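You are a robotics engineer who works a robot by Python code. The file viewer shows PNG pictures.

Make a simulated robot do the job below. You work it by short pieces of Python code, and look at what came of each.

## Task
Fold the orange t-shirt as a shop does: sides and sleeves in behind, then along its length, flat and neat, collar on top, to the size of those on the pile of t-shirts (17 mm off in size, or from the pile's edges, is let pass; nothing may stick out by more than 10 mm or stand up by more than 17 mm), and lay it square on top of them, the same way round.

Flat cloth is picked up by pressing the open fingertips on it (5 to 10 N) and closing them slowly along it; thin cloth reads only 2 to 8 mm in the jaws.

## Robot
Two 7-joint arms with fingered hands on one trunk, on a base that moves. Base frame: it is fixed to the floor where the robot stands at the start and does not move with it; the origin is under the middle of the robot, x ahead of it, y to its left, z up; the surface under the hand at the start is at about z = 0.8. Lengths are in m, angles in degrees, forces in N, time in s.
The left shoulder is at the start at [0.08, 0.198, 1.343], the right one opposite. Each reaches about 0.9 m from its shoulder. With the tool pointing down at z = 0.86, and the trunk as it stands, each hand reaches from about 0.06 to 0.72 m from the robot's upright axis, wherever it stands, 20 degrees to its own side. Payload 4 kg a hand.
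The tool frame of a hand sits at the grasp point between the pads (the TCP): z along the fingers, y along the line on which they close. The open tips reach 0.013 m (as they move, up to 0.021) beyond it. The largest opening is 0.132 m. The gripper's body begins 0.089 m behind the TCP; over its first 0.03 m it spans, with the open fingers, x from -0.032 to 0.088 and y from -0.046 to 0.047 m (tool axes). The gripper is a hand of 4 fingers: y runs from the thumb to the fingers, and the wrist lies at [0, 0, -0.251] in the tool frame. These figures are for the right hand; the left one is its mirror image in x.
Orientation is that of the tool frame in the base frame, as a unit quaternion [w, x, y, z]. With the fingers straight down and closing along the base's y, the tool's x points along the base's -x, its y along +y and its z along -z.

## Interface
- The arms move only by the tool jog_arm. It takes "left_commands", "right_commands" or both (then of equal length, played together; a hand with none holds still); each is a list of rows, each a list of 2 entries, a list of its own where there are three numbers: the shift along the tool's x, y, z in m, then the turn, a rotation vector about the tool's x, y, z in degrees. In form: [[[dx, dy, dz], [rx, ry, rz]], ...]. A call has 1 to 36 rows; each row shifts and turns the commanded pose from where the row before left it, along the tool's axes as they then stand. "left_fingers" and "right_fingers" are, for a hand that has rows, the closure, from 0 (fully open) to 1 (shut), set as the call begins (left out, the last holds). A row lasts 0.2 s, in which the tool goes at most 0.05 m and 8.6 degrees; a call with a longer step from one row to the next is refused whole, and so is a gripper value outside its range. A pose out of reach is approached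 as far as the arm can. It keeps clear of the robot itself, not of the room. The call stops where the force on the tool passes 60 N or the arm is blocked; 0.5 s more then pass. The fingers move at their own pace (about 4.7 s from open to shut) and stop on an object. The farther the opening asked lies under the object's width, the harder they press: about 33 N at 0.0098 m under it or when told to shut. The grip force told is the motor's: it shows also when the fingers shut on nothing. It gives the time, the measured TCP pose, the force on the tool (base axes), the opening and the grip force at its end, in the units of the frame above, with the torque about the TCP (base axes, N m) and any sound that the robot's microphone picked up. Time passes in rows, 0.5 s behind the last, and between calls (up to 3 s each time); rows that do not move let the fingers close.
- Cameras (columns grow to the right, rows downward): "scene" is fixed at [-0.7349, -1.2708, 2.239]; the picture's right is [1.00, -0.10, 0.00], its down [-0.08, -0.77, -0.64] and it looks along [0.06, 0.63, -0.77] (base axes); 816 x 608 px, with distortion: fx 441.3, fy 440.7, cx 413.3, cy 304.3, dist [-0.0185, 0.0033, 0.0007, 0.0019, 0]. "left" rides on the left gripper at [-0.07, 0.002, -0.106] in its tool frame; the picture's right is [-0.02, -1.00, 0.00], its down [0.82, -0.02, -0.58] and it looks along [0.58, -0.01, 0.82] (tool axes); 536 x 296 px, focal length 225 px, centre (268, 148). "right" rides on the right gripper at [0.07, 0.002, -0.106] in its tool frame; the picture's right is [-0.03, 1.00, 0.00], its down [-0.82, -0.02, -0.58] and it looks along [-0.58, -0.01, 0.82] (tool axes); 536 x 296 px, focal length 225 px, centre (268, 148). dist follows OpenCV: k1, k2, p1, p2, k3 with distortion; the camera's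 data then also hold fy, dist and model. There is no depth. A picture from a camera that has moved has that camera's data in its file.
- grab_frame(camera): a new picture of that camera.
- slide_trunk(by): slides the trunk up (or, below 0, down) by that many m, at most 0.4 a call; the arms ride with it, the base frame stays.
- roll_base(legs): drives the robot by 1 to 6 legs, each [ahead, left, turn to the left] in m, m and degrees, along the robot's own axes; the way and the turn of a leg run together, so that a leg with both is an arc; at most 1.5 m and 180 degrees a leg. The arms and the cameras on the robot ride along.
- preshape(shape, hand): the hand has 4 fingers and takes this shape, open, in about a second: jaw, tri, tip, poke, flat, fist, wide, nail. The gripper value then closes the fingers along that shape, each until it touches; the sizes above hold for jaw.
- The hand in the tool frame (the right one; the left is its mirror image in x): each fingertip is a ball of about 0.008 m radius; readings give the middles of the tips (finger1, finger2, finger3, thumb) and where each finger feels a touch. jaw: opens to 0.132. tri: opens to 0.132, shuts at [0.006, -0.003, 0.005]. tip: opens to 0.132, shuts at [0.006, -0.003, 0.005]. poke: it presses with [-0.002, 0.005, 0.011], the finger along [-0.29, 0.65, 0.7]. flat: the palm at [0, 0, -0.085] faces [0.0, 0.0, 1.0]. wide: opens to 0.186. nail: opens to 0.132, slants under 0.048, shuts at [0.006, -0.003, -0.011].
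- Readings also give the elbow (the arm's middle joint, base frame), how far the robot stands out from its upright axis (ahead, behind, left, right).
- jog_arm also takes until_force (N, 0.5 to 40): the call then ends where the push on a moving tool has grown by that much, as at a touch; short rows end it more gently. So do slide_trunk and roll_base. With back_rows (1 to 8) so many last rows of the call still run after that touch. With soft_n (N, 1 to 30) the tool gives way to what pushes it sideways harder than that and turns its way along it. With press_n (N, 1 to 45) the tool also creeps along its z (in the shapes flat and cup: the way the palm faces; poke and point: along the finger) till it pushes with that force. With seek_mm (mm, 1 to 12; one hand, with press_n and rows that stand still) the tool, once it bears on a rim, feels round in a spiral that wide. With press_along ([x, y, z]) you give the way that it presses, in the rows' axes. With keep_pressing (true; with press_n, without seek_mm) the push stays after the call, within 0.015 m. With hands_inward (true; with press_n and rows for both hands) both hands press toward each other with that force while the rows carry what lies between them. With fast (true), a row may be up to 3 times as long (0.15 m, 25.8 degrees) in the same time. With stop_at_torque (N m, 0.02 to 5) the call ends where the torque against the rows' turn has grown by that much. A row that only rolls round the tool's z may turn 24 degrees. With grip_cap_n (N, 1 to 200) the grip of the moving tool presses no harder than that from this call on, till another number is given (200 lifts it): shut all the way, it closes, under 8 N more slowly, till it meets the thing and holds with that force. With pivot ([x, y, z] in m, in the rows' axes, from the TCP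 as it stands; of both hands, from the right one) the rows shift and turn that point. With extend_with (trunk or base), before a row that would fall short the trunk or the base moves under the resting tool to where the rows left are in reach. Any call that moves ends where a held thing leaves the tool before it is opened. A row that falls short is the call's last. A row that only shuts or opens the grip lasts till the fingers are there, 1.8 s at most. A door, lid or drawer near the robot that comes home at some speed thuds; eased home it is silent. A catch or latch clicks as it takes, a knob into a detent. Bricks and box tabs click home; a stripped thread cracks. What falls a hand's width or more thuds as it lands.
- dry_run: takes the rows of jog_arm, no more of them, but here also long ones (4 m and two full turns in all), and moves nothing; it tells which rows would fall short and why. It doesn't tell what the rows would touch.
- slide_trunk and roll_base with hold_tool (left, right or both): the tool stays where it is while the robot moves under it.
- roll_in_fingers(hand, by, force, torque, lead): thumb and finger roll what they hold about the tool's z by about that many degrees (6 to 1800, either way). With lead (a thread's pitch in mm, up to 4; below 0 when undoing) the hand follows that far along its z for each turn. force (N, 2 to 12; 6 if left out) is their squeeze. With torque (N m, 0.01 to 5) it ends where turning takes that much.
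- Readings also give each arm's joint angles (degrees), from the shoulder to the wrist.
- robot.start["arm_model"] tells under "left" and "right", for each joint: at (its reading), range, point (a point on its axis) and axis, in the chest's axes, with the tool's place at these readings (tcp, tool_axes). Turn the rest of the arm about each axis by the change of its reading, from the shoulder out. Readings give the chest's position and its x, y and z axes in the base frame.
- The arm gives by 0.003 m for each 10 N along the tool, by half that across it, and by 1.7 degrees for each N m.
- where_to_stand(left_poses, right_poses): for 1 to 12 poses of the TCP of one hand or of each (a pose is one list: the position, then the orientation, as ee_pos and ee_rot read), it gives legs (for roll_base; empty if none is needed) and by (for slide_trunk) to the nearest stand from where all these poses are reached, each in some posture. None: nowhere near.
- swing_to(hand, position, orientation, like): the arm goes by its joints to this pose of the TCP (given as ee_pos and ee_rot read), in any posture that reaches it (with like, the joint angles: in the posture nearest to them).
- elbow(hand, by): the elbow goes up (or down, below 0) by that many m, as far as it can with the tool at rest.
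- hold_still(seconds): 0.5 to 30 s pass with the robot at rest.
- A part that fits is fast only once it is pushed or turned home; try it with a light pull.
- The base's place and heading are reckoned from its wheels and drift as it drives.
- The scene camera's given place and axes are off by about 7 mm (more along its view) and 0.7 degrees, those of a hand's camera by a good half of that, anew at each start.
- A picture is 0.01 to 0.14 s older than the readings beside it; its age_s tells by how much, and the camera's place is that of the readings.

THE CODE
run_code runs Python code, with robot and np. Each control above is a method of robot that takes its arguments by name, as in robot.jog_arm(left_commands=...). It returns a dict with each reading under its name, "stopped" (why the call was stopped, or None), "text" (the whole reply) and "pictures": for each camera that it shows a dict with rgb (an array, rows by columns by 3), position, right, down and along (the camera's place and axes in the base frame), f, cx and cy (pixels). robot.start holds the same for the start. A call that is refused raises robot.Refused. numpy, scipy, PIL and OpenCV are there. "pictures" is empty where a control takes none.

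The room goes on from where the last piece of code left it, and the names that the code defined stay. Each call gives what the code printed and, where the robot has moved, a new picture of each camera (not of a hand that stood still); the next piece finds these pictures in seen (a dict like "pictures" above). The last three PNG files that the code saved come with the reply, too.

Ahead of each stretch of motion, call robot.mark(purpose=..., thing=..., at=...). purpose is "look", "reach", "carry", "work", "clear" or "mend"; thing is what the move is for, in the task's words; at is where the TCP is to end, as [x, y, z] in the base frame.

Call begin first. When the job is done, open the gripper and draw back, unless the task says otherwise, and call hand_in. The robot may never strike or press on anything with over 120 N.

Request:
begin()

```text
The code runs in /workdir/runs/start0.
t: 0.0
left_ee_pos: [0.3657, 0.1311, 0.9992]
left_ee_rot: [0.0, -0.003, 1.0, -0.001]
left_ft_force: [0.0, 0.0, 0.0]
left_ft_torque: [0.0, 0.0, 0.0]
left_width: 0.1318
left_finger_force: 0.0
left_shape: jaw
left_fingertips: [[-0.0179, 0.0743, 0.0049], [0.0181, 0.0742, 0.006], [0.0178, -0.0745, 0.0057], [-0.0183, -0.0733, 0.004]]
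left_joint angles: [-13.0, -53.0, 95.1, 75.4, 107.9, 161.7, -148.8]
left_elbow: [0.085, 0.196, 1.142]
right_ee_pos: [0.356, -0.1555, 0.9993]
right_ee_rot: [0.0, 0.0, 1.0, 0.0]
right_ft_force: [0.0, 0.0, 0.0]
right_ft_torque: [0.0, 0.0, 0.0]
right_width: 0.1318
right_finger_force: 0.2
right_shape: jaw
right_fingertips: [[0.0186, 0.0738, 0.0048], [-0.0182, 0.0739, 0.0048], [-0.0185, -0.0744, 0.0052], [0.0184, -0.0737, 0.005]]
right_joint angles: [-8.7, -56.2, 94.0, 80.2, 105.8, 163.9, 24.5]
right_elbow: [0.072, -0.199, 1.139]
trunk travel left (down, up): [-0.753, 0.087]
robot x, y, heading: [0.0025, 0.0011, -0.0]
stands out: [0.46, 0.28, 0.29, 0.28]
chest position: [0.0011, -0.0001, 1.3431]
chest axes: [[1.0, 0.0, -0.0008], [0.0, 1.0, 0.0], [0.0008, 0.0, 1.0]]
at 0 s; pictures: scene, right, left
```

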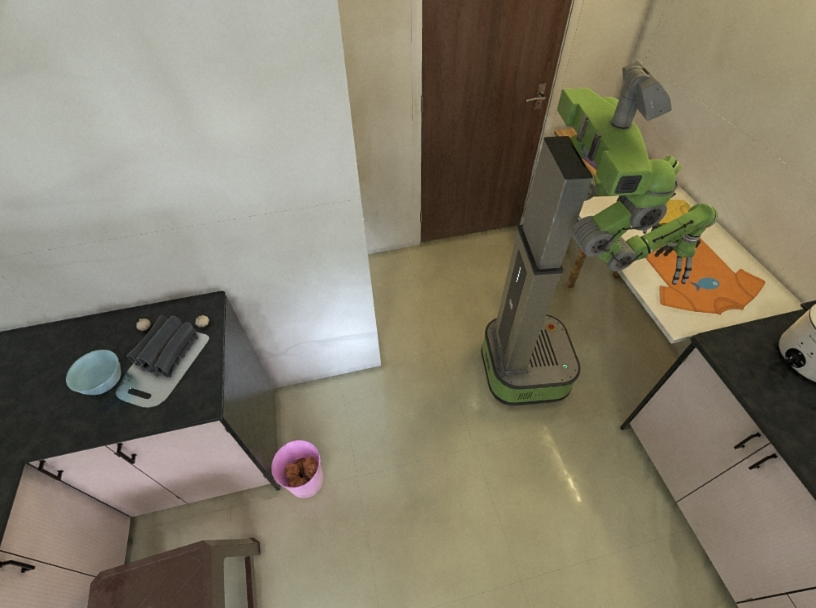

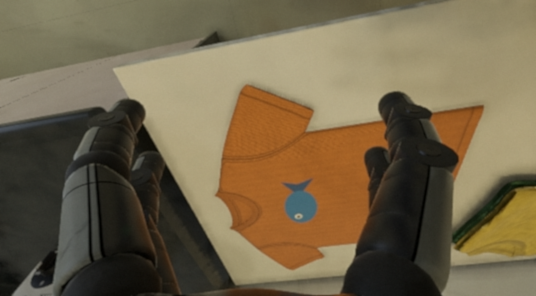

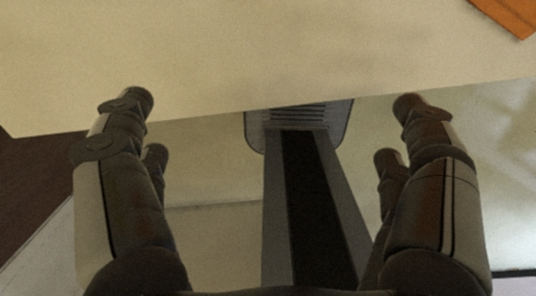

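```python
import numpy as np, cv2
from PIL import Image
S=robot.start
print([k for k in S.keys()])
for c,p in S['pictures'].items():
    print(c,{k:(v if k!='rgb' else v.shape) for k,v in p.items()})
print(S['arm_model'])
def save(img,name,s=1):
    im=Image.fromarray(img)
    if s!=1: im=im.resize((int(im.width*s),int(im.height*s)),Image.LANCZOS)
    im.save(name)
P=S['pictures']
save(P['scene']['rgb'][150:370,560:816],'scene.png',5)
save(P['right']['rgb'],'right.png',3)
save(P['left']['rgb'],'left.png',3)
```

```text
['stopped', 'text', 't', 'left_ee_pos', 'left_ee_rot', 'left_ft_force', 'left_ft_torque', 'left_width', 'left_finger_force', 'left_shape', 'left_fingertips', 'left_joint angles', 'left_elbow', 'right_ee_pos', 'right_ee_rot', 'right_ft_force', 'right_ft_torque', 'right_width', 'right_finger_force', 'right_shape', 'right_fingertips', 'right_joint angles', 'right_elbow', 'trunk travel left (down, up)', 'robot x, y, heading', 'stands out', 'chest position', 'chest axes', 'pictures', 'arm_model']
scene {'position': array([-0.7349, -1.2708,  2.239 ]), 'right': array([ 0.9952, -0.0982,  0.    ]), 'down': array([-0.0759, -0.7688, -0.635 ]), 'along': array([ 0.0624,  0.6319, -0.7725]), 'f': 441.3, 'cx': 413.3, 'cy': 304.3, 'fy': 440.7, 'dist': array([-0.0185,  0.0033,  0.0007,  0.0019,  0.    ]), 'model': 'radial', 'age_s': 0.074, 'rgb': (608, 816, 3)}
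right {'position': array([ 0.2876, -0.1552,  1.1054]), 'right': array([0.0254, 0.9997, 0.0016]), 'down': array([ 0.8156, -0.0217,  0.5782]), 'along': array([ 0.5781, -0.0133, -0.8159]), 'f': 225.4, 'cx': 268.0, 'cy': 148.0, 'age_s': 0.098, 'rgb': (296, 536, 3)}
left {'position': array([0.4365, 0.1336, 1.1049]), 'right': array([ 3.010e-02, -9.996e-01,  4.000e-04]), 'down': array([-0.8163, -0.0243,  0.5772]), 'along': array([-0.5769, -0.0177, -0.8166]), 'f': 225.4, 'cx': 268.0, 'cy': 148.0, 'age_s': 0.078, 'rgb': (296, 536, 3)}
{'left': {'at': [-13.04, -53.03, 95.14, 75.44, 107.9, 161.74, -148.85], 'range': [[-107.0, 107.0], [-66.0, 124.0], [-26.0, 95.0], [2.0, 147.0], [-164.0, 164.0], [-164.0, 164.0], [-172.0, 172.0]], 'point': [[0.0788, 0.1976, 0.1002], [0.0789, 0.1976, 0.0002], [-0.0518, 0.2279, -0.1009], [0.0841, 0.1964, -0.2012], [0.1846, 0.1731, -0.1879], [0.3638, 0.1316, -0.0918], [0.3639, 0.1315, -0.1618]], 'axis': [[-0.0008, 0.0, 1.0], [-0.2256, -0.9742, -0.0001], [-0.2256, -0.9742, -0.0001], [-0.2256, -0.9742, -0.0001], [-0.8634, 0.2, -0.4632], [-0.7436, 0.4454, 0.4986], [-0.0012, 0.0015, 1.0]], 'slides': [False, False, False, False, False, False, False], 'tcp': [0.3641, 0.1312, -0.3432], 'tool_axes': [[-1.0, -0.0045, -0.0012], [-0.0045, 1.0, -0.0015], [0.0012, -0.0015, -1.0]]}, 'right': {'at': [-8.67, -56.17, 94.03, 80.22, 105.84, 163.87, 24.5], 'range': [[-107.0, 107.0], [-66.0, 124.0], [-26.0, 95.0], [2.0, 147.0], [-164.0, 164.0], [-164.0, 164.0], [-172.0, 172.0]], 'point': [[0.0788, -0.1975, 0.1003], [0.0789, -0.1975, 0.0002], [-0.059, -0.2185, -0.0934], [0.0712, -0.1987, -0.2038], [0.1731, -0.1831, -0.1895], [0.354, -0.1556, -0.0917], [0.3541, -0.1555, -0.1617]], 'axis': [[0.0008, 0.0, -1.0], [0.1507, -0.9886, 0.0002], [0.1507, -0.9886, 0.0002], [0.1507, -0.9886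, 0.0002], [0.8718, 0.1329, 0.4715], [0.7888, 0.3593, -0.4988], [0.0015, 0.0004, -1.0]], 'slides': [False, False, False, False, False, False, False], 'tcp': [0.3543, -0.1554, -0.343], 'tool_axes': [[-1.0, 0.0001, -0.0015], [0.0001, 1.0, 0.0004], [0.0015, 0.0004, -1.0]]}}
at 0 s; pictures: scene.png, right.png, left.png
```

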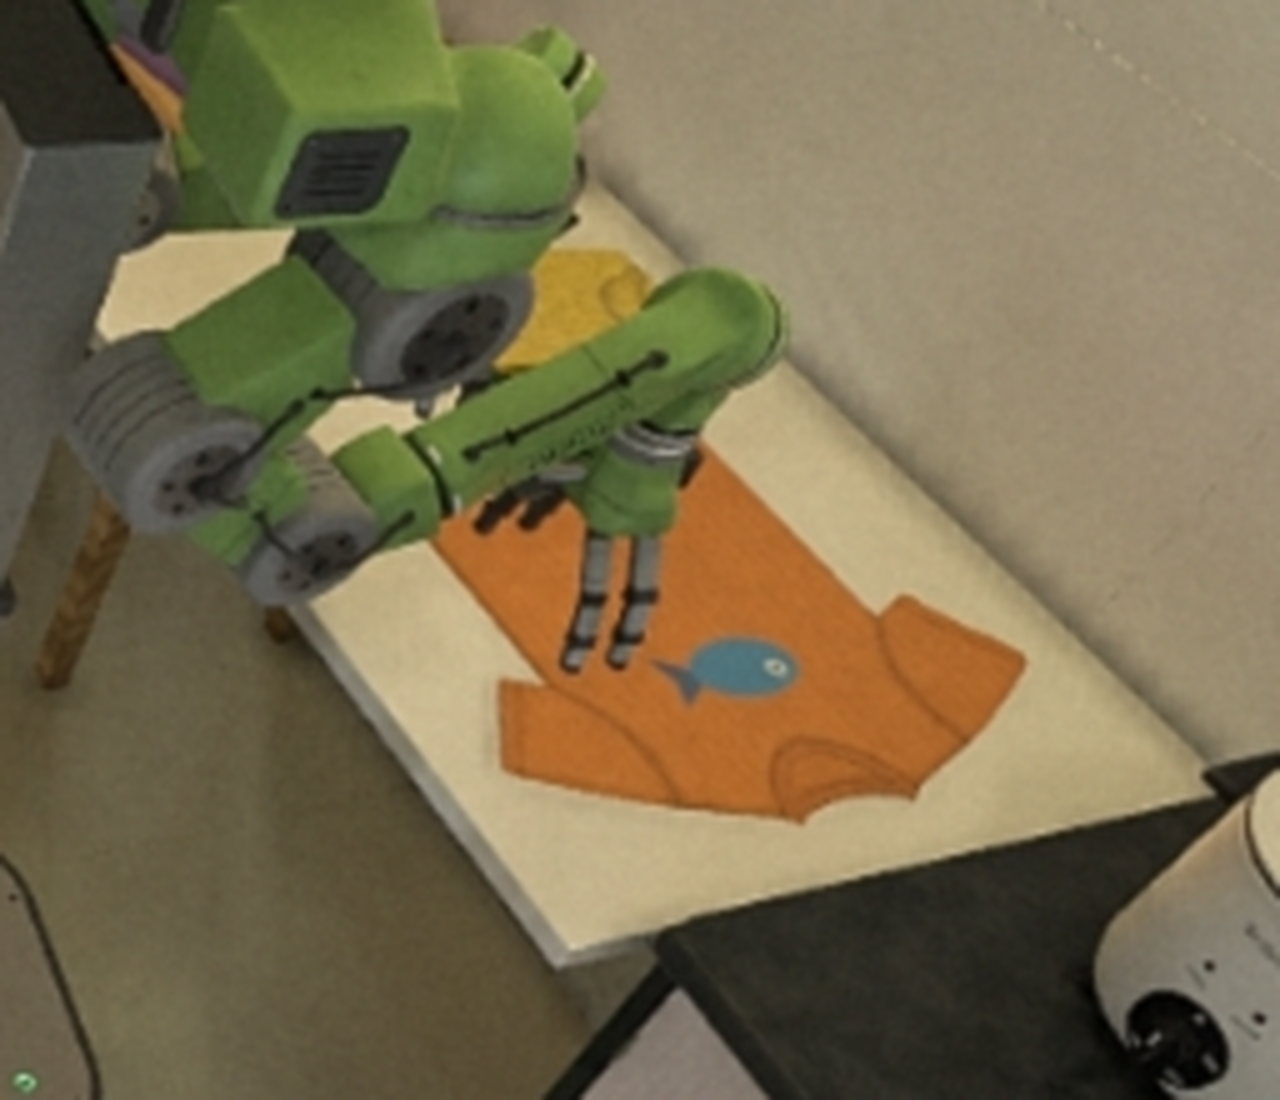

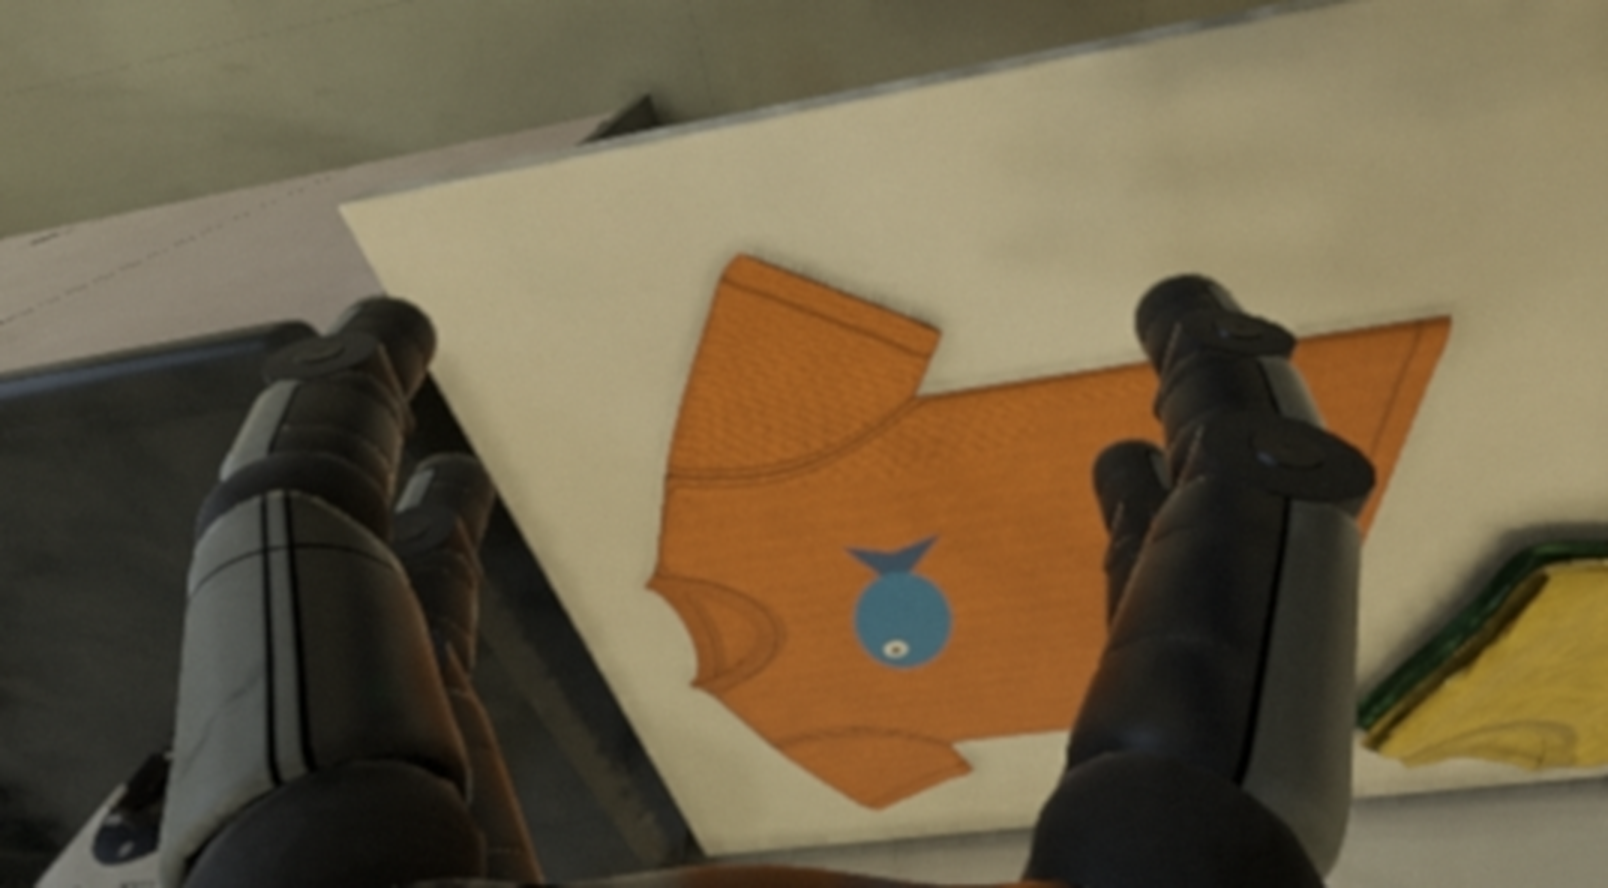

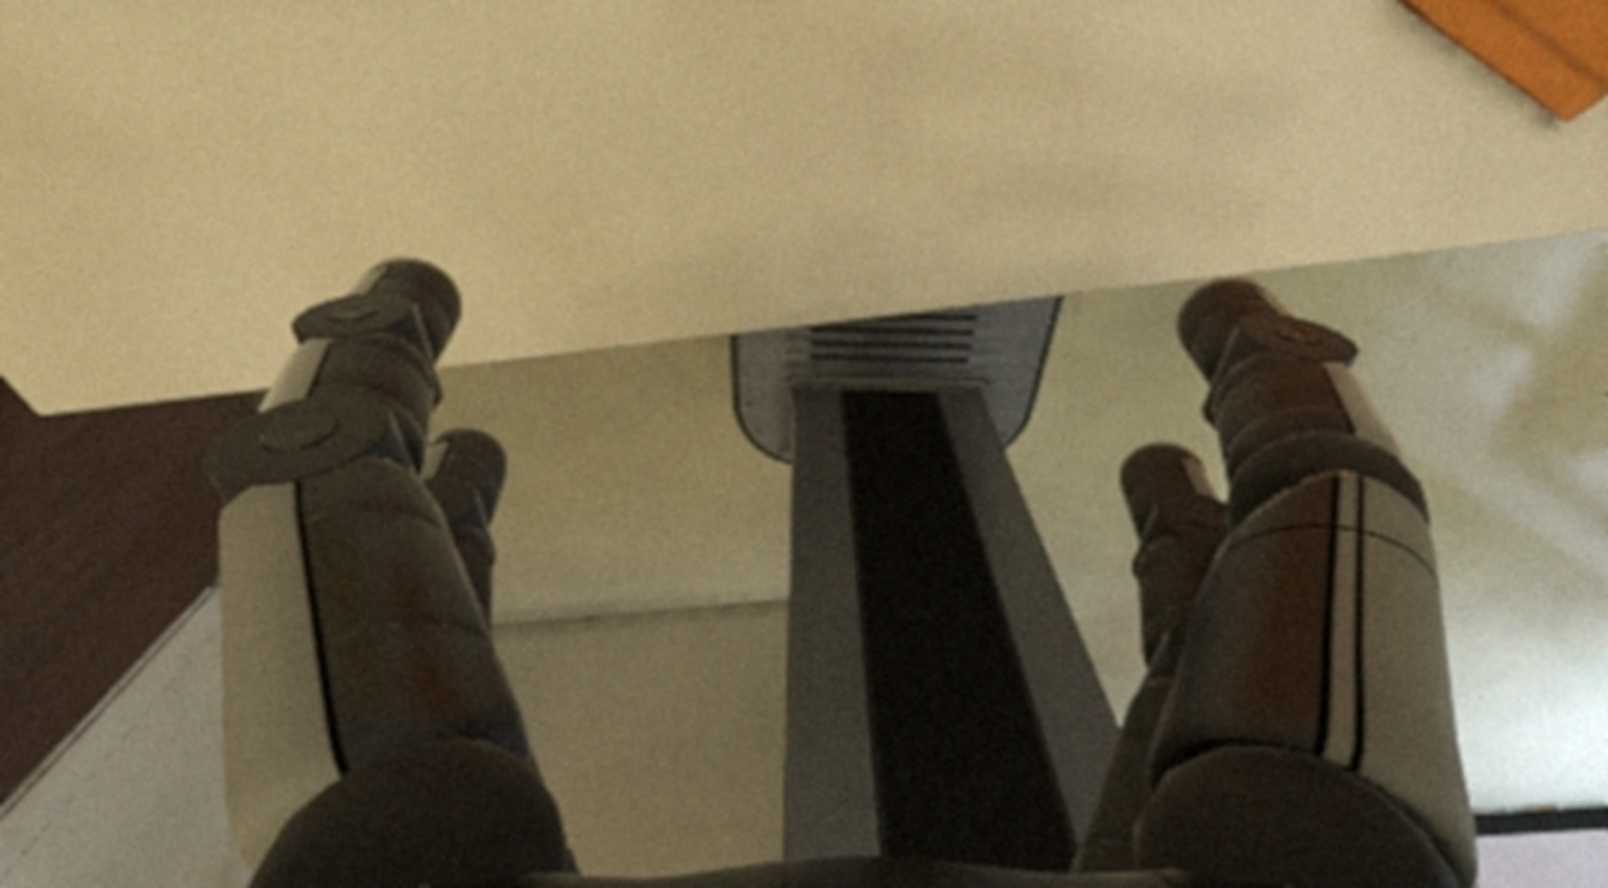

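```python
from scipy.spatial.transform import Rotation as Rot
def proj(p,X):
    X=np.asarray(X,float); d=X-p['position']
    z=d@p['along']; x=d@p['right']/z; y=d@p['down']/z
    if 'dist' in p and p['dist'] is not None:
        k1,k2,p1,p2,k3=p['dist']; r2=x*x+y*y; g=1+k1*r2+k2*r2**2+k3*r2**3
        x,y=x*g+2*p1*x*y+p2*(r2+2*x*x), y*g+p1*(r2+2*y*y)+2*p2*x*y
    u=p['f']*x+p['cx']; v=p.get('fy',p['f'])*y+p['cy']
    u=np.where(z>0,u,-1e4); v=np.where(z>0,v,-1e4)
    return np.stack([u,v],-1)
def ray(p,u,v):
    x=(u-p['cx'])/p['f']; y=(v-p['cy'])/p.get('fy',p['f'])
    if 'dist' in p and p['dist'] is not None:
        x,y=cv2.undistortPoints(np.array([[[x,y]]],float),np.eye(3),np.array(p['dist']))[0,0]
    d=p['along']+x*p['right']+y*p['down']
    return d/np.linalg.norm(d)
def unp(p,u,v,z=0.8):
    d=ray(p,u,v); return p['position']+d*(z-p['position'][2])/d[2]
def tri(obs):
    A=np.zeros((3,3));b=np.zeros(3)
    for p,u,v in obs:
        d=ray(p,u,v);M=np.eye(3)-np.outer(d,d);A+=M;b+=M@p['position']
    X=np.linalg.solve(A,b)
    return X,[np.round(proj(p,X)-[u,v],1) for p,u,v in obs]
def ortho(p,z=0.8,xr=(0.15,0.95),yr=(-0.6,0.65),res=0.001,grid=0.05,name=None):
    xs=np.arange(xr[1],xr[0],-res); ys=np.arange(yr[1],yr[0],-res)
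    XX,YY=np.meshgrid(xs,ys,indexing='ij')
    uv=proj(p,np.stack([XX,YY,np.full_like(XX,z)],-1)).astype(np.float32)
    im=cv2.remap(p['rgb'],uv[...,0]-0.5,uv[...,1]-0.5,cv2.INTER_CUBIC)
    im=np.ascontiguousarray(im)
    if grid:
        ov=im.copy()
        for x in np.arange(np.ceil(xr[0]/grid)*grid,xr[1],grid):
            r=int(round((xr[1]-x)/res)); cv2.line(ov,(0,r),(im.shape[1],r),(0,255,255),1); cv2.putText(im,'%.2f'%x,(2,r-2),0,0.4,(255,0,0),1);cv2.putText(ov,'%.2f'%x,(2,r-2),0,0.4,(255,0,0),1)
        for y in np.arange(np.ceil(yr[0]/grid)*grid,yr[1],grid):
            c=int(round((yr[1]-y)/res)); cv2.line(ov,(c,0),(c,im.shape[0]),(0,255,255),1); cv2.putText(im,'%.2f'%y,(c+2,12),0,0.4,(255,0,0),1);cv2.putText(ov,'%.2f'%y,(c+2,12),0,0.4,(255,0,0),1)
        im=cv2.addWeighted(im,0.75,ov,0.25,0)
    if name: Image.fromarray(im).save(name)
    return im
for c in P: ortho(P[c],name='o_%s.png'%c)
R=P['right'];C=P['scene'];L=P['left']
pairs={'sl_near_top':((742,253),(502,770)),'sl_near_bot':((942,330),(500,680)),'neck_near':((647,584),(803,824)),'neck_far':((692,684),(917,798)),'sl_far_top':((876,809),(1027,661)),'sl_far_bot':((972,769),(906,594)),'eye':((896,649),(776,667)),'tblcorner':((339,207),(568,950)),'pit_near':((919,398),(553,686)),'pit_far':((953,744),(879,617))}
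for k,(a,b) in pairs.items():
    X,e=tri([(R,a[0]/3,a[1]/3),(C,560+b[0]/5,150+b[1]/5)])
    print(k,X.round(4),e,unp(R,a[0]/3,a[1]/3).round(4),unp(C,560+b[0]/5,150+b[1]/5).round(4))
print(tri([(R,1451/3,317/3),(L,1567/3,122/3)]))
```

```text
sl_near_top [ 0.4076 -0.1923  0.8007] [array([-3.7,  8.8]), array([-3.5, -0.2])] [ 0.3953 -0.186   0.8   ] [ 0.4228 -0.1943  0.8   ]
sl_near_bot [ 0.4476 -0.0972  0.8056] [array([-4.7,  8.5]), array([-3.6, -0.3])] [ 0.4367 -0.0902  0.8   ] [ 0.4675 -0.0958  0.8   ]
neck_near [ 0.6444 -0.2719  0.7862] [array([0.3, 5.8]), array([-2.8,  1.5])] [ 0.6125 -0.2648  0.8   ] [ 0.6476 -0.2748  0.8   ]
neck_far [ 0.7619 -0.2539  0.7827] [array([0.9, 4.7]), array([-2.2,  1.8])] [ 0.7192 -0.2485  0.8   ] [ 0.7591 -0.2578  0.8   ]
sl_far_top [ 0.9793 -0.0982  0.7681] [array([0.7, 1.3]), array([-0.4,  0.8])] [ 0.9068 -0.1058  0.8   ] [ 0.9472 -0.1193  0.8   ]
sl_far_bot [ 0.9187 -0.0073  0.7641] [array([1.4, 2.1]), array([-0.6,  1.3])] [ 0.8423 -0.0276  0.8   ] [ 0.8862 -0.0306  0.8   ]
eye [ 0.7336 -0.091   0.7726] [array([1.3, 4.1]), array([-1.7,  1.6])] [ 0.6829 -0.0998  0.8   ] [ 0.7191 -0.1046  0.8   ]
tblcorner [ 0.3821 -0.3736  0.7946] [array([-1.8,  8.1]), array([-3.2,  0.1])] [ 0.3699 -0.3628  0.8   ] [ 0.3912 -0.3775  0.8   ]
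pit_near [ 0.4983 -0.1012  0.7921] [array([-3.1,  9.1]), array([-4.1,  0.4])] [ 0.4758 -0.0987  0.8   ] [ 0.5108 -0.107   0.8   ]
pit_far [ 0.8807 -0.0292  0.7608] [array([1.2, 2. ]), array([-0.7,  1.1])] [ 0.8042 -0.0474  0.8   ] [ 0.8451 -0.0556  0.8   ]
(array([ 0.38914516, -0.00660704,  0.95732351]), [array([-24.1,  34.7]), array([-46.4,  42.7])])
at 0 s; pictures: o_scene.png, o_right.png, o_left.png
```

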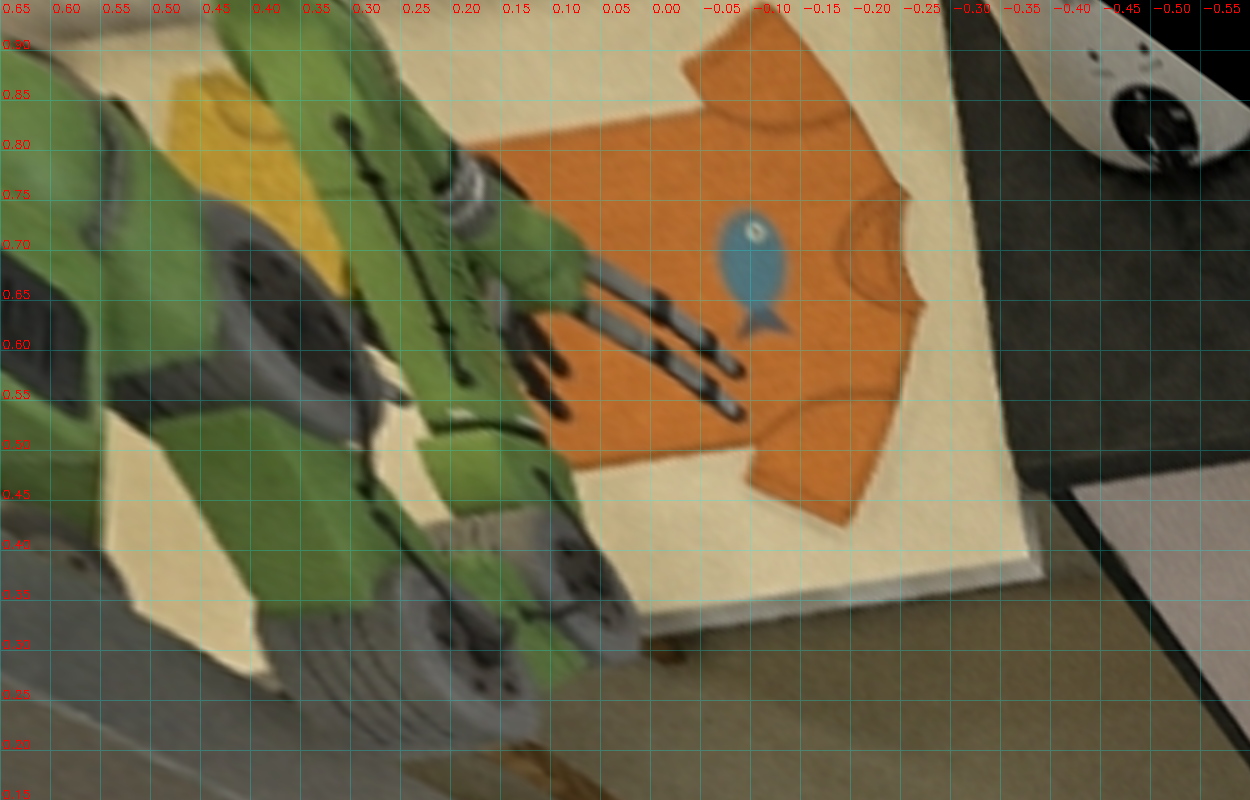

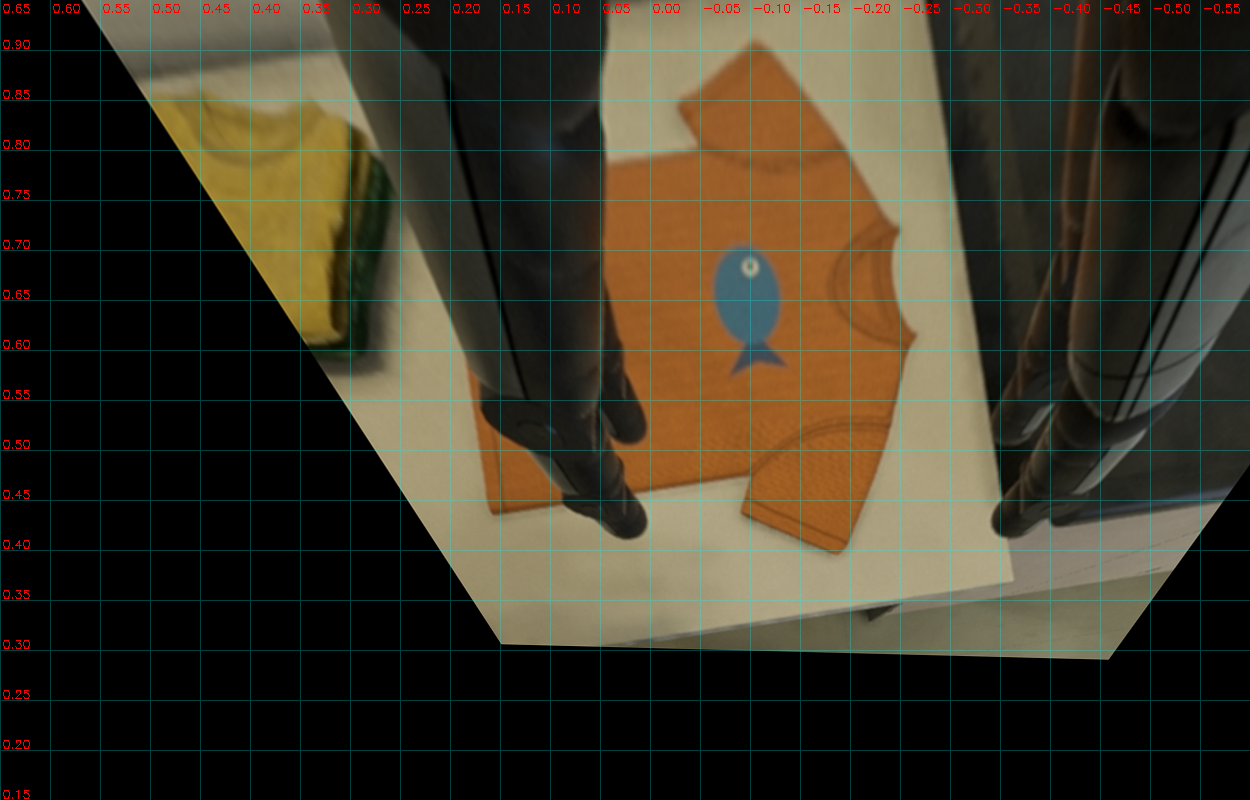

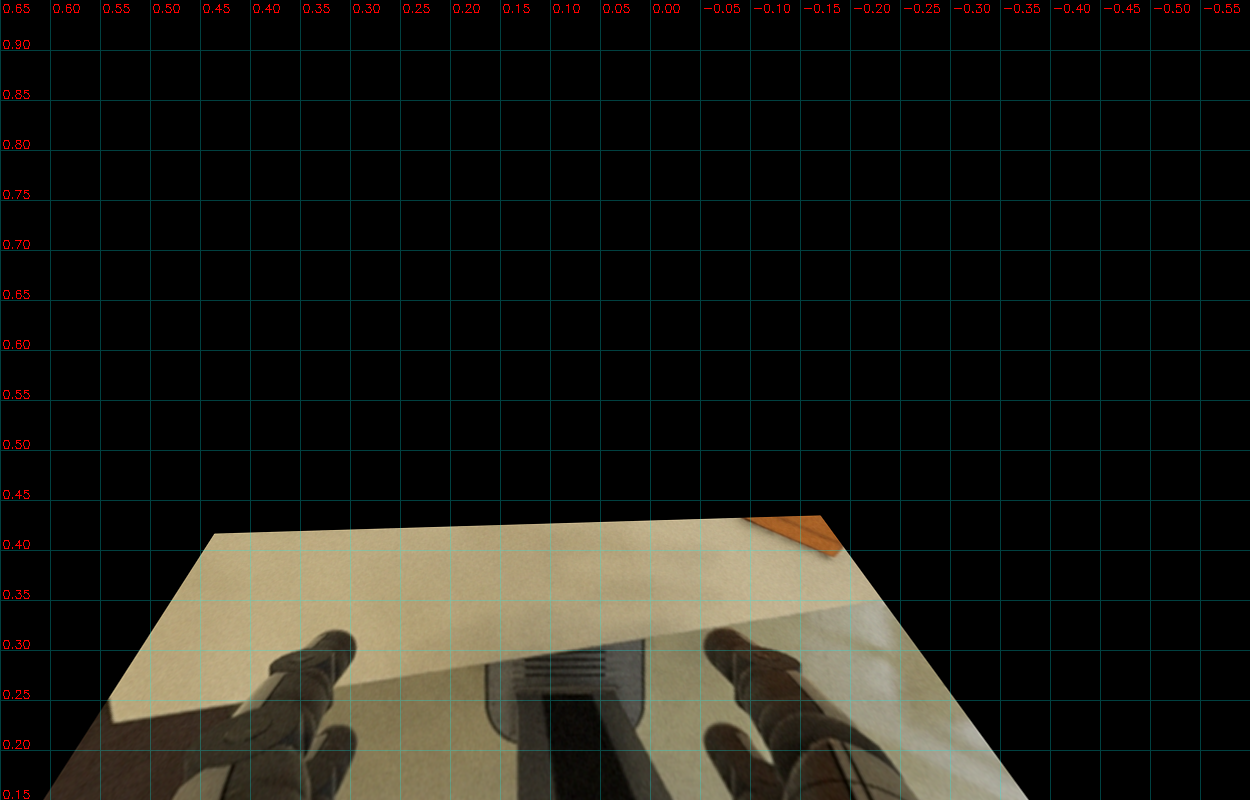

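```python
save(C['rgb'][200:460,460:760],'scene2.png',4)
for nm,(u,v,z) in {'leg1':(570,287,0),'leg2':(617,277,0),'cab_floor':(622,428,0),'base_fr':(572,398,0.05),'base_fl':(560,320,0.2),'base_br':(500,403,0.05)}.items():
    print(nm,unp(C,u,v,z).round(3))
print('counter corner',tri([(R,305/3,320/3),(C,560+655/5,150+932/5)]))
ortho(C,z=0.0,xr=(-0.6,1.2),yr=(-0.9,1.3),res=0.002,grid=0.1,name='floor.png');
save(np.clip(R['rgb'][150:296,400:536].astype(float)*1.5,0,255).astype(np.uint8),'pile.png',7)
```

```text
leg1 [0.52  0.608 0.   ]
leg2 [0.875 0.667 0.   ]
cab_floor [ 0.472 -0.402  0.   ]
base_fr [ 0.24  -0.227  0.05 ]
base_fl [0.267 0.196 0.2  ]
base_br [-0.159 -0.217  0.05 ]
counter corner (array([ 0.42558752, -0.38806788,  0.82974253]), [array([-1.9, 10.7]), array([-4.3,  0.7])])
at 0 s; pictures: scene2.png, floor.png, pile.png
```

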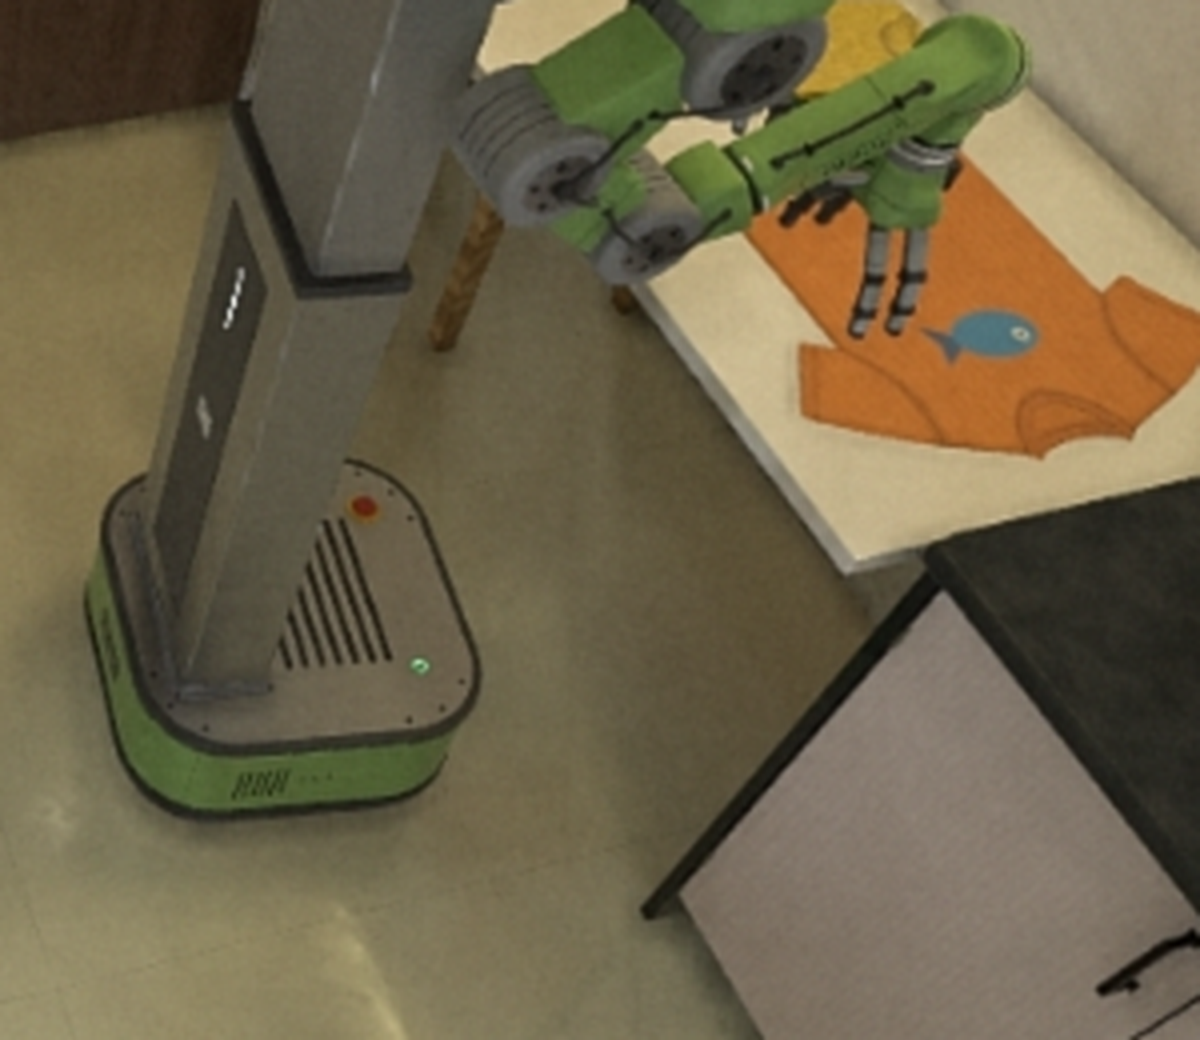

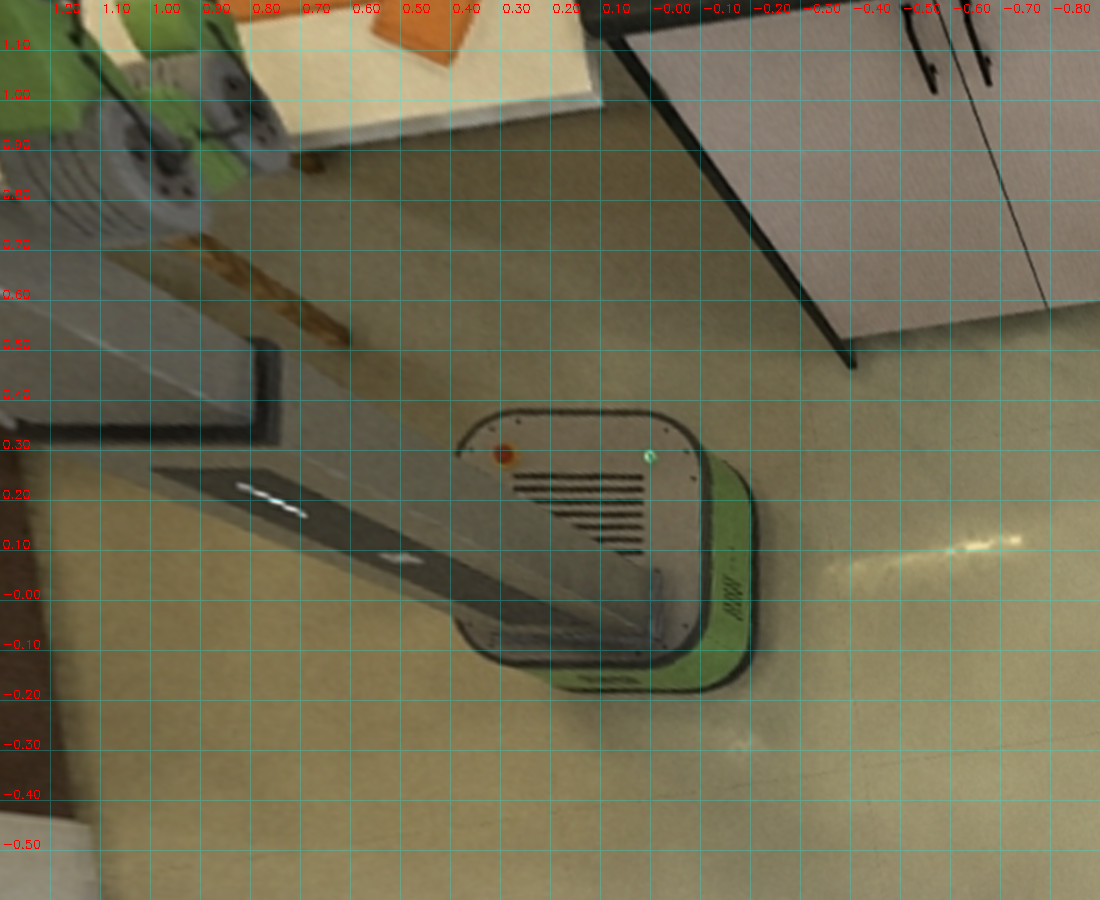

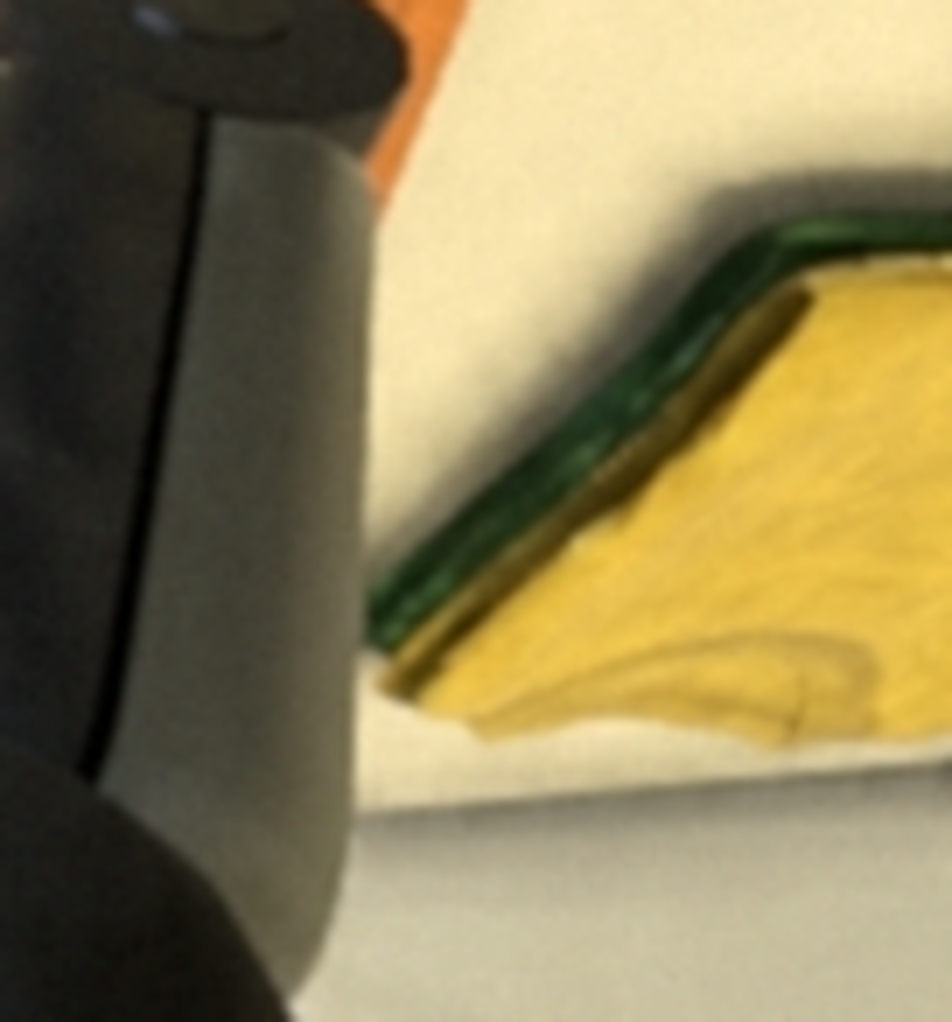

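```python
PSI=np.radians(9.0)
RT=Rot.from_euler('z',PSI).as_matrix()
def W(u,v,z): return RT@np.array([u,v,z],float)
def T(X): return np.asarray(X)@RT
R0=np.diag([-1.,1.,-1.])
def Rq(q): return Rot.from_quat([q[1],q[2],q[3],q[0]]).as_matrix()
def qR(R):
    q=Rot.from_matrix(R).as_quat(); return [q[3],q[0],q[1],q[2]]
def Rz(a): return Rot.from_euler('z',a,degrees=True).as_matrix()
def ori(hand,look,lean=0,leandir=0):
    # look: azimuth (deg, base frame) in which the hand camera looks; lean: wrist leans by 'lean' deg toward azimuth leandir
    R=Rz(look if hand=='right' else look+180)@R0
    ax=Rz(leandir)@np.array([0,1.,0])
    return Rot.from_rotvec(ax*np.radians(lean)).as_matrix()@R
state=dict(S)
def pose(h,s=None):
    s=s or state
    return np.array(s[h+'_ee_pos'],float),Rq(s[h+'_ee_rot'])
def rows_of(p0,poses):
    p,R=p0; out=[]
    for q,Q in poses:
        out.append([(R.T@(q-p)).tolist(),np.degrees(Rot.from_matrix(R.T@Q).as_rotvec()).tolist()]); p,R=q,Q
    return out
def dry(l=None,r=None):
    kw={}
    if l: kw['left_commands']=rows_of(pose('left'),l)
    if r: kw['right_commands']=rows_of(pose('right'),r)
    return robot.dry_run(**kw)
import time
t=time.time()
# test: symmetric, hands 0.14 apart
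l=[(np.array([.45,.2,.95]),ori('left',-90))]+[(np.array([.45,y,.82]),ori('left',-90)) for y in (.1,.08,.07,.06,.05,.04,.03)]
r=[(np.array([.45,-.2,.95]),ori('right',90))]+[(np.array([.45,-y,.82]),ori('right',90)) for y in (.1,.08,.07,.06,.05,.04,.03)]
d=dry(l,r);print(d['text'],d.keys(),time.time()-t)
```

```text
every row is in reach
left fingertips at the last pose, as now bent (base frame): [[0.375, 0.048, 0.815], [0.375, 0.012, 0.815], [0.523, 0.012, 0.815], [0.523, 0.048, 0.815]]
right fingertips at the last pose, as now bent (base frame): [[0.375, -0.048, 0.816], [0.375, -0.012, 0.816], [0.523, -0.012, 0.816], [0.523, -0.048, 0.816]] dict_keys(['stopped', 'text', 'every row is in reach', 'left fingertips at the last pose, as now bent (base frame)', 'right fingertips at the last pose, as now bent (base frame)', 'pictures']) 0.16234564781188965
at 0 s; pictures: scene
```

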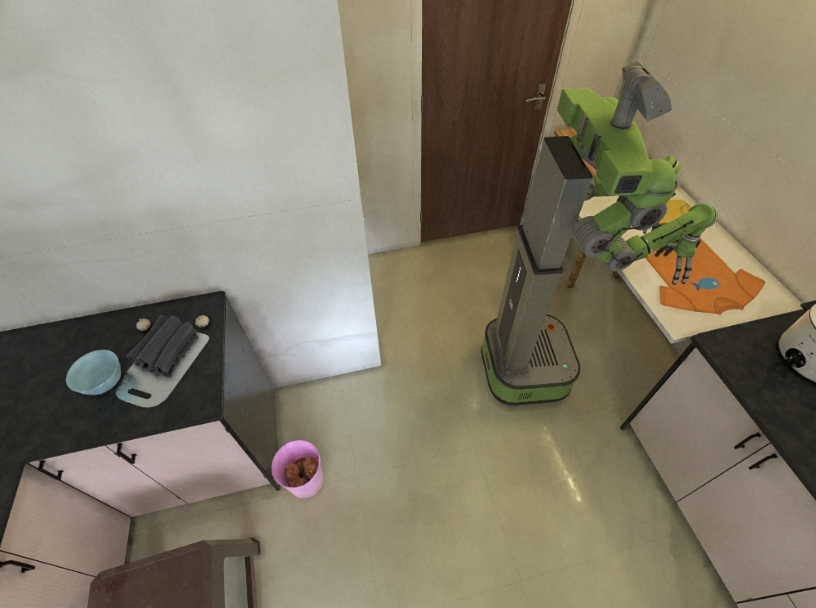

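```python
def short(d): return '\n'.join(x for x in d['text'].split('\n') if 'fingertips' not in x)
l=[(np.array([.45,.2,.95]),ori('left',-90))]+[(np.array([.45,y,.82]),ori('left',-90)) for y in (.1,.05,.03,.0,-.03)]
r=[(np.array([.45,-.2,.95]),ori('right',90))]+[(np.array([.45,-y,.82]),ori('right',90)) for y in (.1,.05,.03,.0,-.03)]
print(short(dry(l,r)))
for z in (0.82,1.0,1.17):
    r=[(np.array([x,-.2,z]),ori('right',90)) for x in np.arange(.4,.9,.025)]
    print(z,short(dry(None,r)))
    r=[(np.array([x,-.2,z]),ori('right',90)) for x in np.arange(.4,.0,-.025)]
    print(z,short(dry(None,r)))
```

```text
left hand would fall short: row 4 (row 4: the arm would meet the other arm; short by 0.011 m and 0.0 degrees; another posture of the arm reaches the last pose; with extend_with the robot looks for a place from which the rows are in reach)
right hand would fall short: row 4 (row 4: the arm would meet the other arm; short by 0.011 m and 0.0 degrees; another posture of the arm reaches the last pose; with extend_with the robot looks for a place from which the rows are in reach)
0.82 right hand would fall short: row 12, 13, 14, 15, 16, 17, 18, 19, 20 (row 12: the arm is stretched; short by 0.007 m and 0.0 degrees; no clear posture reaches the last pose from here; it does with the base 0.2 m ahead and 0.0 to the left and the trunk moved by -0.3; with extend_with the robot looks for a place from which the rows are in reach)
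0.82 right hand would fall short: row 13, 14, 15, 16 (row 13: the arm would meet the robot's body; short by 0.005 m and 0.0 degrees; the last pose is in reach with the trunk moved by 0.05 m; with extend_with the robot looks for a place from which the rows are in reach)
1.0 right hand would fall short: row 14, 15, 16, 17, 18, 19, 20 (row 14: the arm is stretched; short by 0.003 m and 0.0 degrees; no clear posture reaches the last pose from here; it does with the base 0.2 m ahead and 0.0 to the left; with extend_with the robot looks for a place from which the rows are in reach)
1.0 right hand would fall short: row 5, 6, 7, 8, 9, 10, 11, 12, 13, 14, 15, 16 (row 5: joint 2, 6 at its end (1 is at the shoulder); short by 0.016 m and 0.0 degrees; no clear posture reaches the last pose from here; it does with the base 0.0 m ahead and 0.3 to the left; with extend_with the robot looks for a place from which the rows are in reach)
1.17 right hand would fall short: row 1, 2, 3, 4, 5, 6, 7, 8, 9, 10, 11, 12, 13, 14, 15, 16, 17, 18, 19, 20 (row 1: joint 3, 6 at its end (1 is at the shoulder); short by 0.178 m and 87.0 degrees; no clear posture reaches the last pose from here; it does with the base 0.2 m ahead and 0.0 to the left; with extend_with the robot looks for a place from which the rows are in reach)
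1.17 right hand would fall short: row 1, 2, 3, 4, 5, 6, 7, 8, 9, 10, 11, 12, 13, 14, 15, 16 (row 1: joint 3, 6 at its end (1 is at the shoulder); short by 0.178 m and 87.0 degrees; no clear posture reaches the last pose from here; it does with the base -0.424 m ahead and 0.424 to the left; with extend_with the robot looks for a place from which the rows are in reach)
at 0 s; pictures: scene
```

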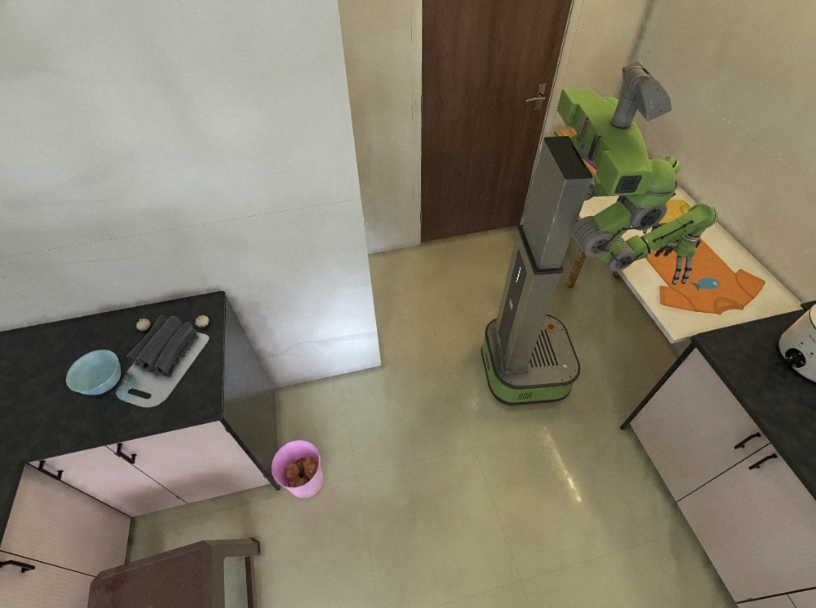

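```python
import re
def fails(d):
    out={}
    for ln in d['text'].split('\n'):
        m=re.match(r'(left|right) hand would fall short: row ([\d, ]+) \((row \d+: [^;]*);',ln)
        if m: out[m.group(1)]=([int(x) for x in m.group(2).split(',')],m.group(3))
    return out
xs=np.arange(.2,.86,.03)
for lean in (0,20,40):
  for z in (0.81,0.95,1.05,1.10,1.17):
    r=[(np.array([.45,-.2,.95]),ori('right',90,lean,180))]+[(np.array([x,-.2,z]),ori('right',90,lean,180)) for x in xs[::-1]]
    f=fails(dry(None,r)).get('right',([],''))
    ok=[round(x,2) for i,x in enumerate(xs[::-1]) if i+2 not in f[0]]
    print(lean,z,(min(ok),max(ok)) if ok else None)
print('near/far: right far, left near; sweep y')
for ang in (90,70,60,45,30):
  for xc in (0.35,0.45):
    a=np.radians(ang); dv=np.array([-np.sin(a),np.cos(a),0])*0.068
    res=[]
    for sgn in (1,-1):
        ys=np.arange(0,0.36,0.03)*sgn
        l=[(np.array([xc,.15,.85]),ori('left',-90+ang))]+[(np.array([xc,y+0.05*(i==0),.81])+dv,ori('left',-90+ang)) for i,y in enumerate(ys)]
        r=[(np.array([xc+.05,-.15,.85]),ori('right',min(90+ang,130)))]+[(np.array([xc,y,.81])-dv,ori('right',90+ang)) for y in ys]
        f=fails(dry(l,r))
        bad=sorted(set(sum([v[0] for v in f.values()],[])))
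        res.append(([round(ys[b-2],2) for b in bad[:1]],[v[1][-28:] for v in f.values()][:1]))
    print(ang,xc,res)
```

```text
0 0.81 (np.float64(0.2), np.float64(0.65))
0 0.95 (np.float64(0.2), np.float64(0.71))
0 1.05 (np.float64(0.5), np.float64(0.71))
0 1.1 (np.float64(0.56), np.float64(0.71))
0 1.17 (np.float64(0.59), np.float64(0.71))
20 0.81 (np.float64(0.2), np.float64(0.74))
20 0.95 (np.float64(0.26), np.float64(0.77))
20 1.05 (np.float64(0.26), np.float64(0.8))
20 1.1 (np.float64(0.35), np.float64(0.8))
20 1.17 (np.float64(0.56), np.float64(0.8))
40 0.81 (np.float64(0.2), np.float64(0.68))
40 0.95 (np.float64(0.29), np.float64(0.83))
40 1.05 (np.float64(0.35), np.float64(0.83))
40 1.1 (np.float64(0.35), np.float64(0.83))
40 1.17 (np.float64(0.38), np.float64(0.83))
near/far: right far, left near; sweep y
90 0.35 [([np.float64(0.3)], ['row 12: the arm is stretched']), ([np.float64(-0.03)], ['arm would meet the other arm'])]
90 0.45 [([np.float64(0.03)], ['arm would meet the other arm']), ([np.float64(-0.03)], ['arm would meet the other arm'])]
70 0.35 [([np.float64(0.33)], ['row 13: the arm is stretched']), ([np.float64(-0.09)], ['arm would meet the other arm'])]
70 0.45 [([np.float64(0.24)], ['row 10: the arm is stretched']), ([np.float64(-0.06)], ['arm would meet the other arm'])]
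60 0.35 [([np.float64(0.33)], ['row 13: the arm is stretched']), ([np.float64(-0.15)], ['arm would meet the other arm'])]
60 0.45 [([np.float64(0.24)], ['row 10: the arm is stretched']), ([np.float64(-0.12)], ['arm would meet the other arm'])]
45 0.35 [([], []), ([np.float64(-0.21)], ['arm would meet the other arm'])]
45 0.45 [([np.float64(0.27)], ['row 11: the arm is stretched']), ([np.float64(-0.24)], ['arm would meet the other arm'])]
30 0.35 [([], []), ([np.float64(-0.18)], ['arm would meet the other arm'])]
30 0.45 [([np.float64(0.3)], ['row 12: the arm is stretched']), ([np.float64(-0.33)], ['arm would meet the other arm'])]
at 0 s; pictures: scene
```

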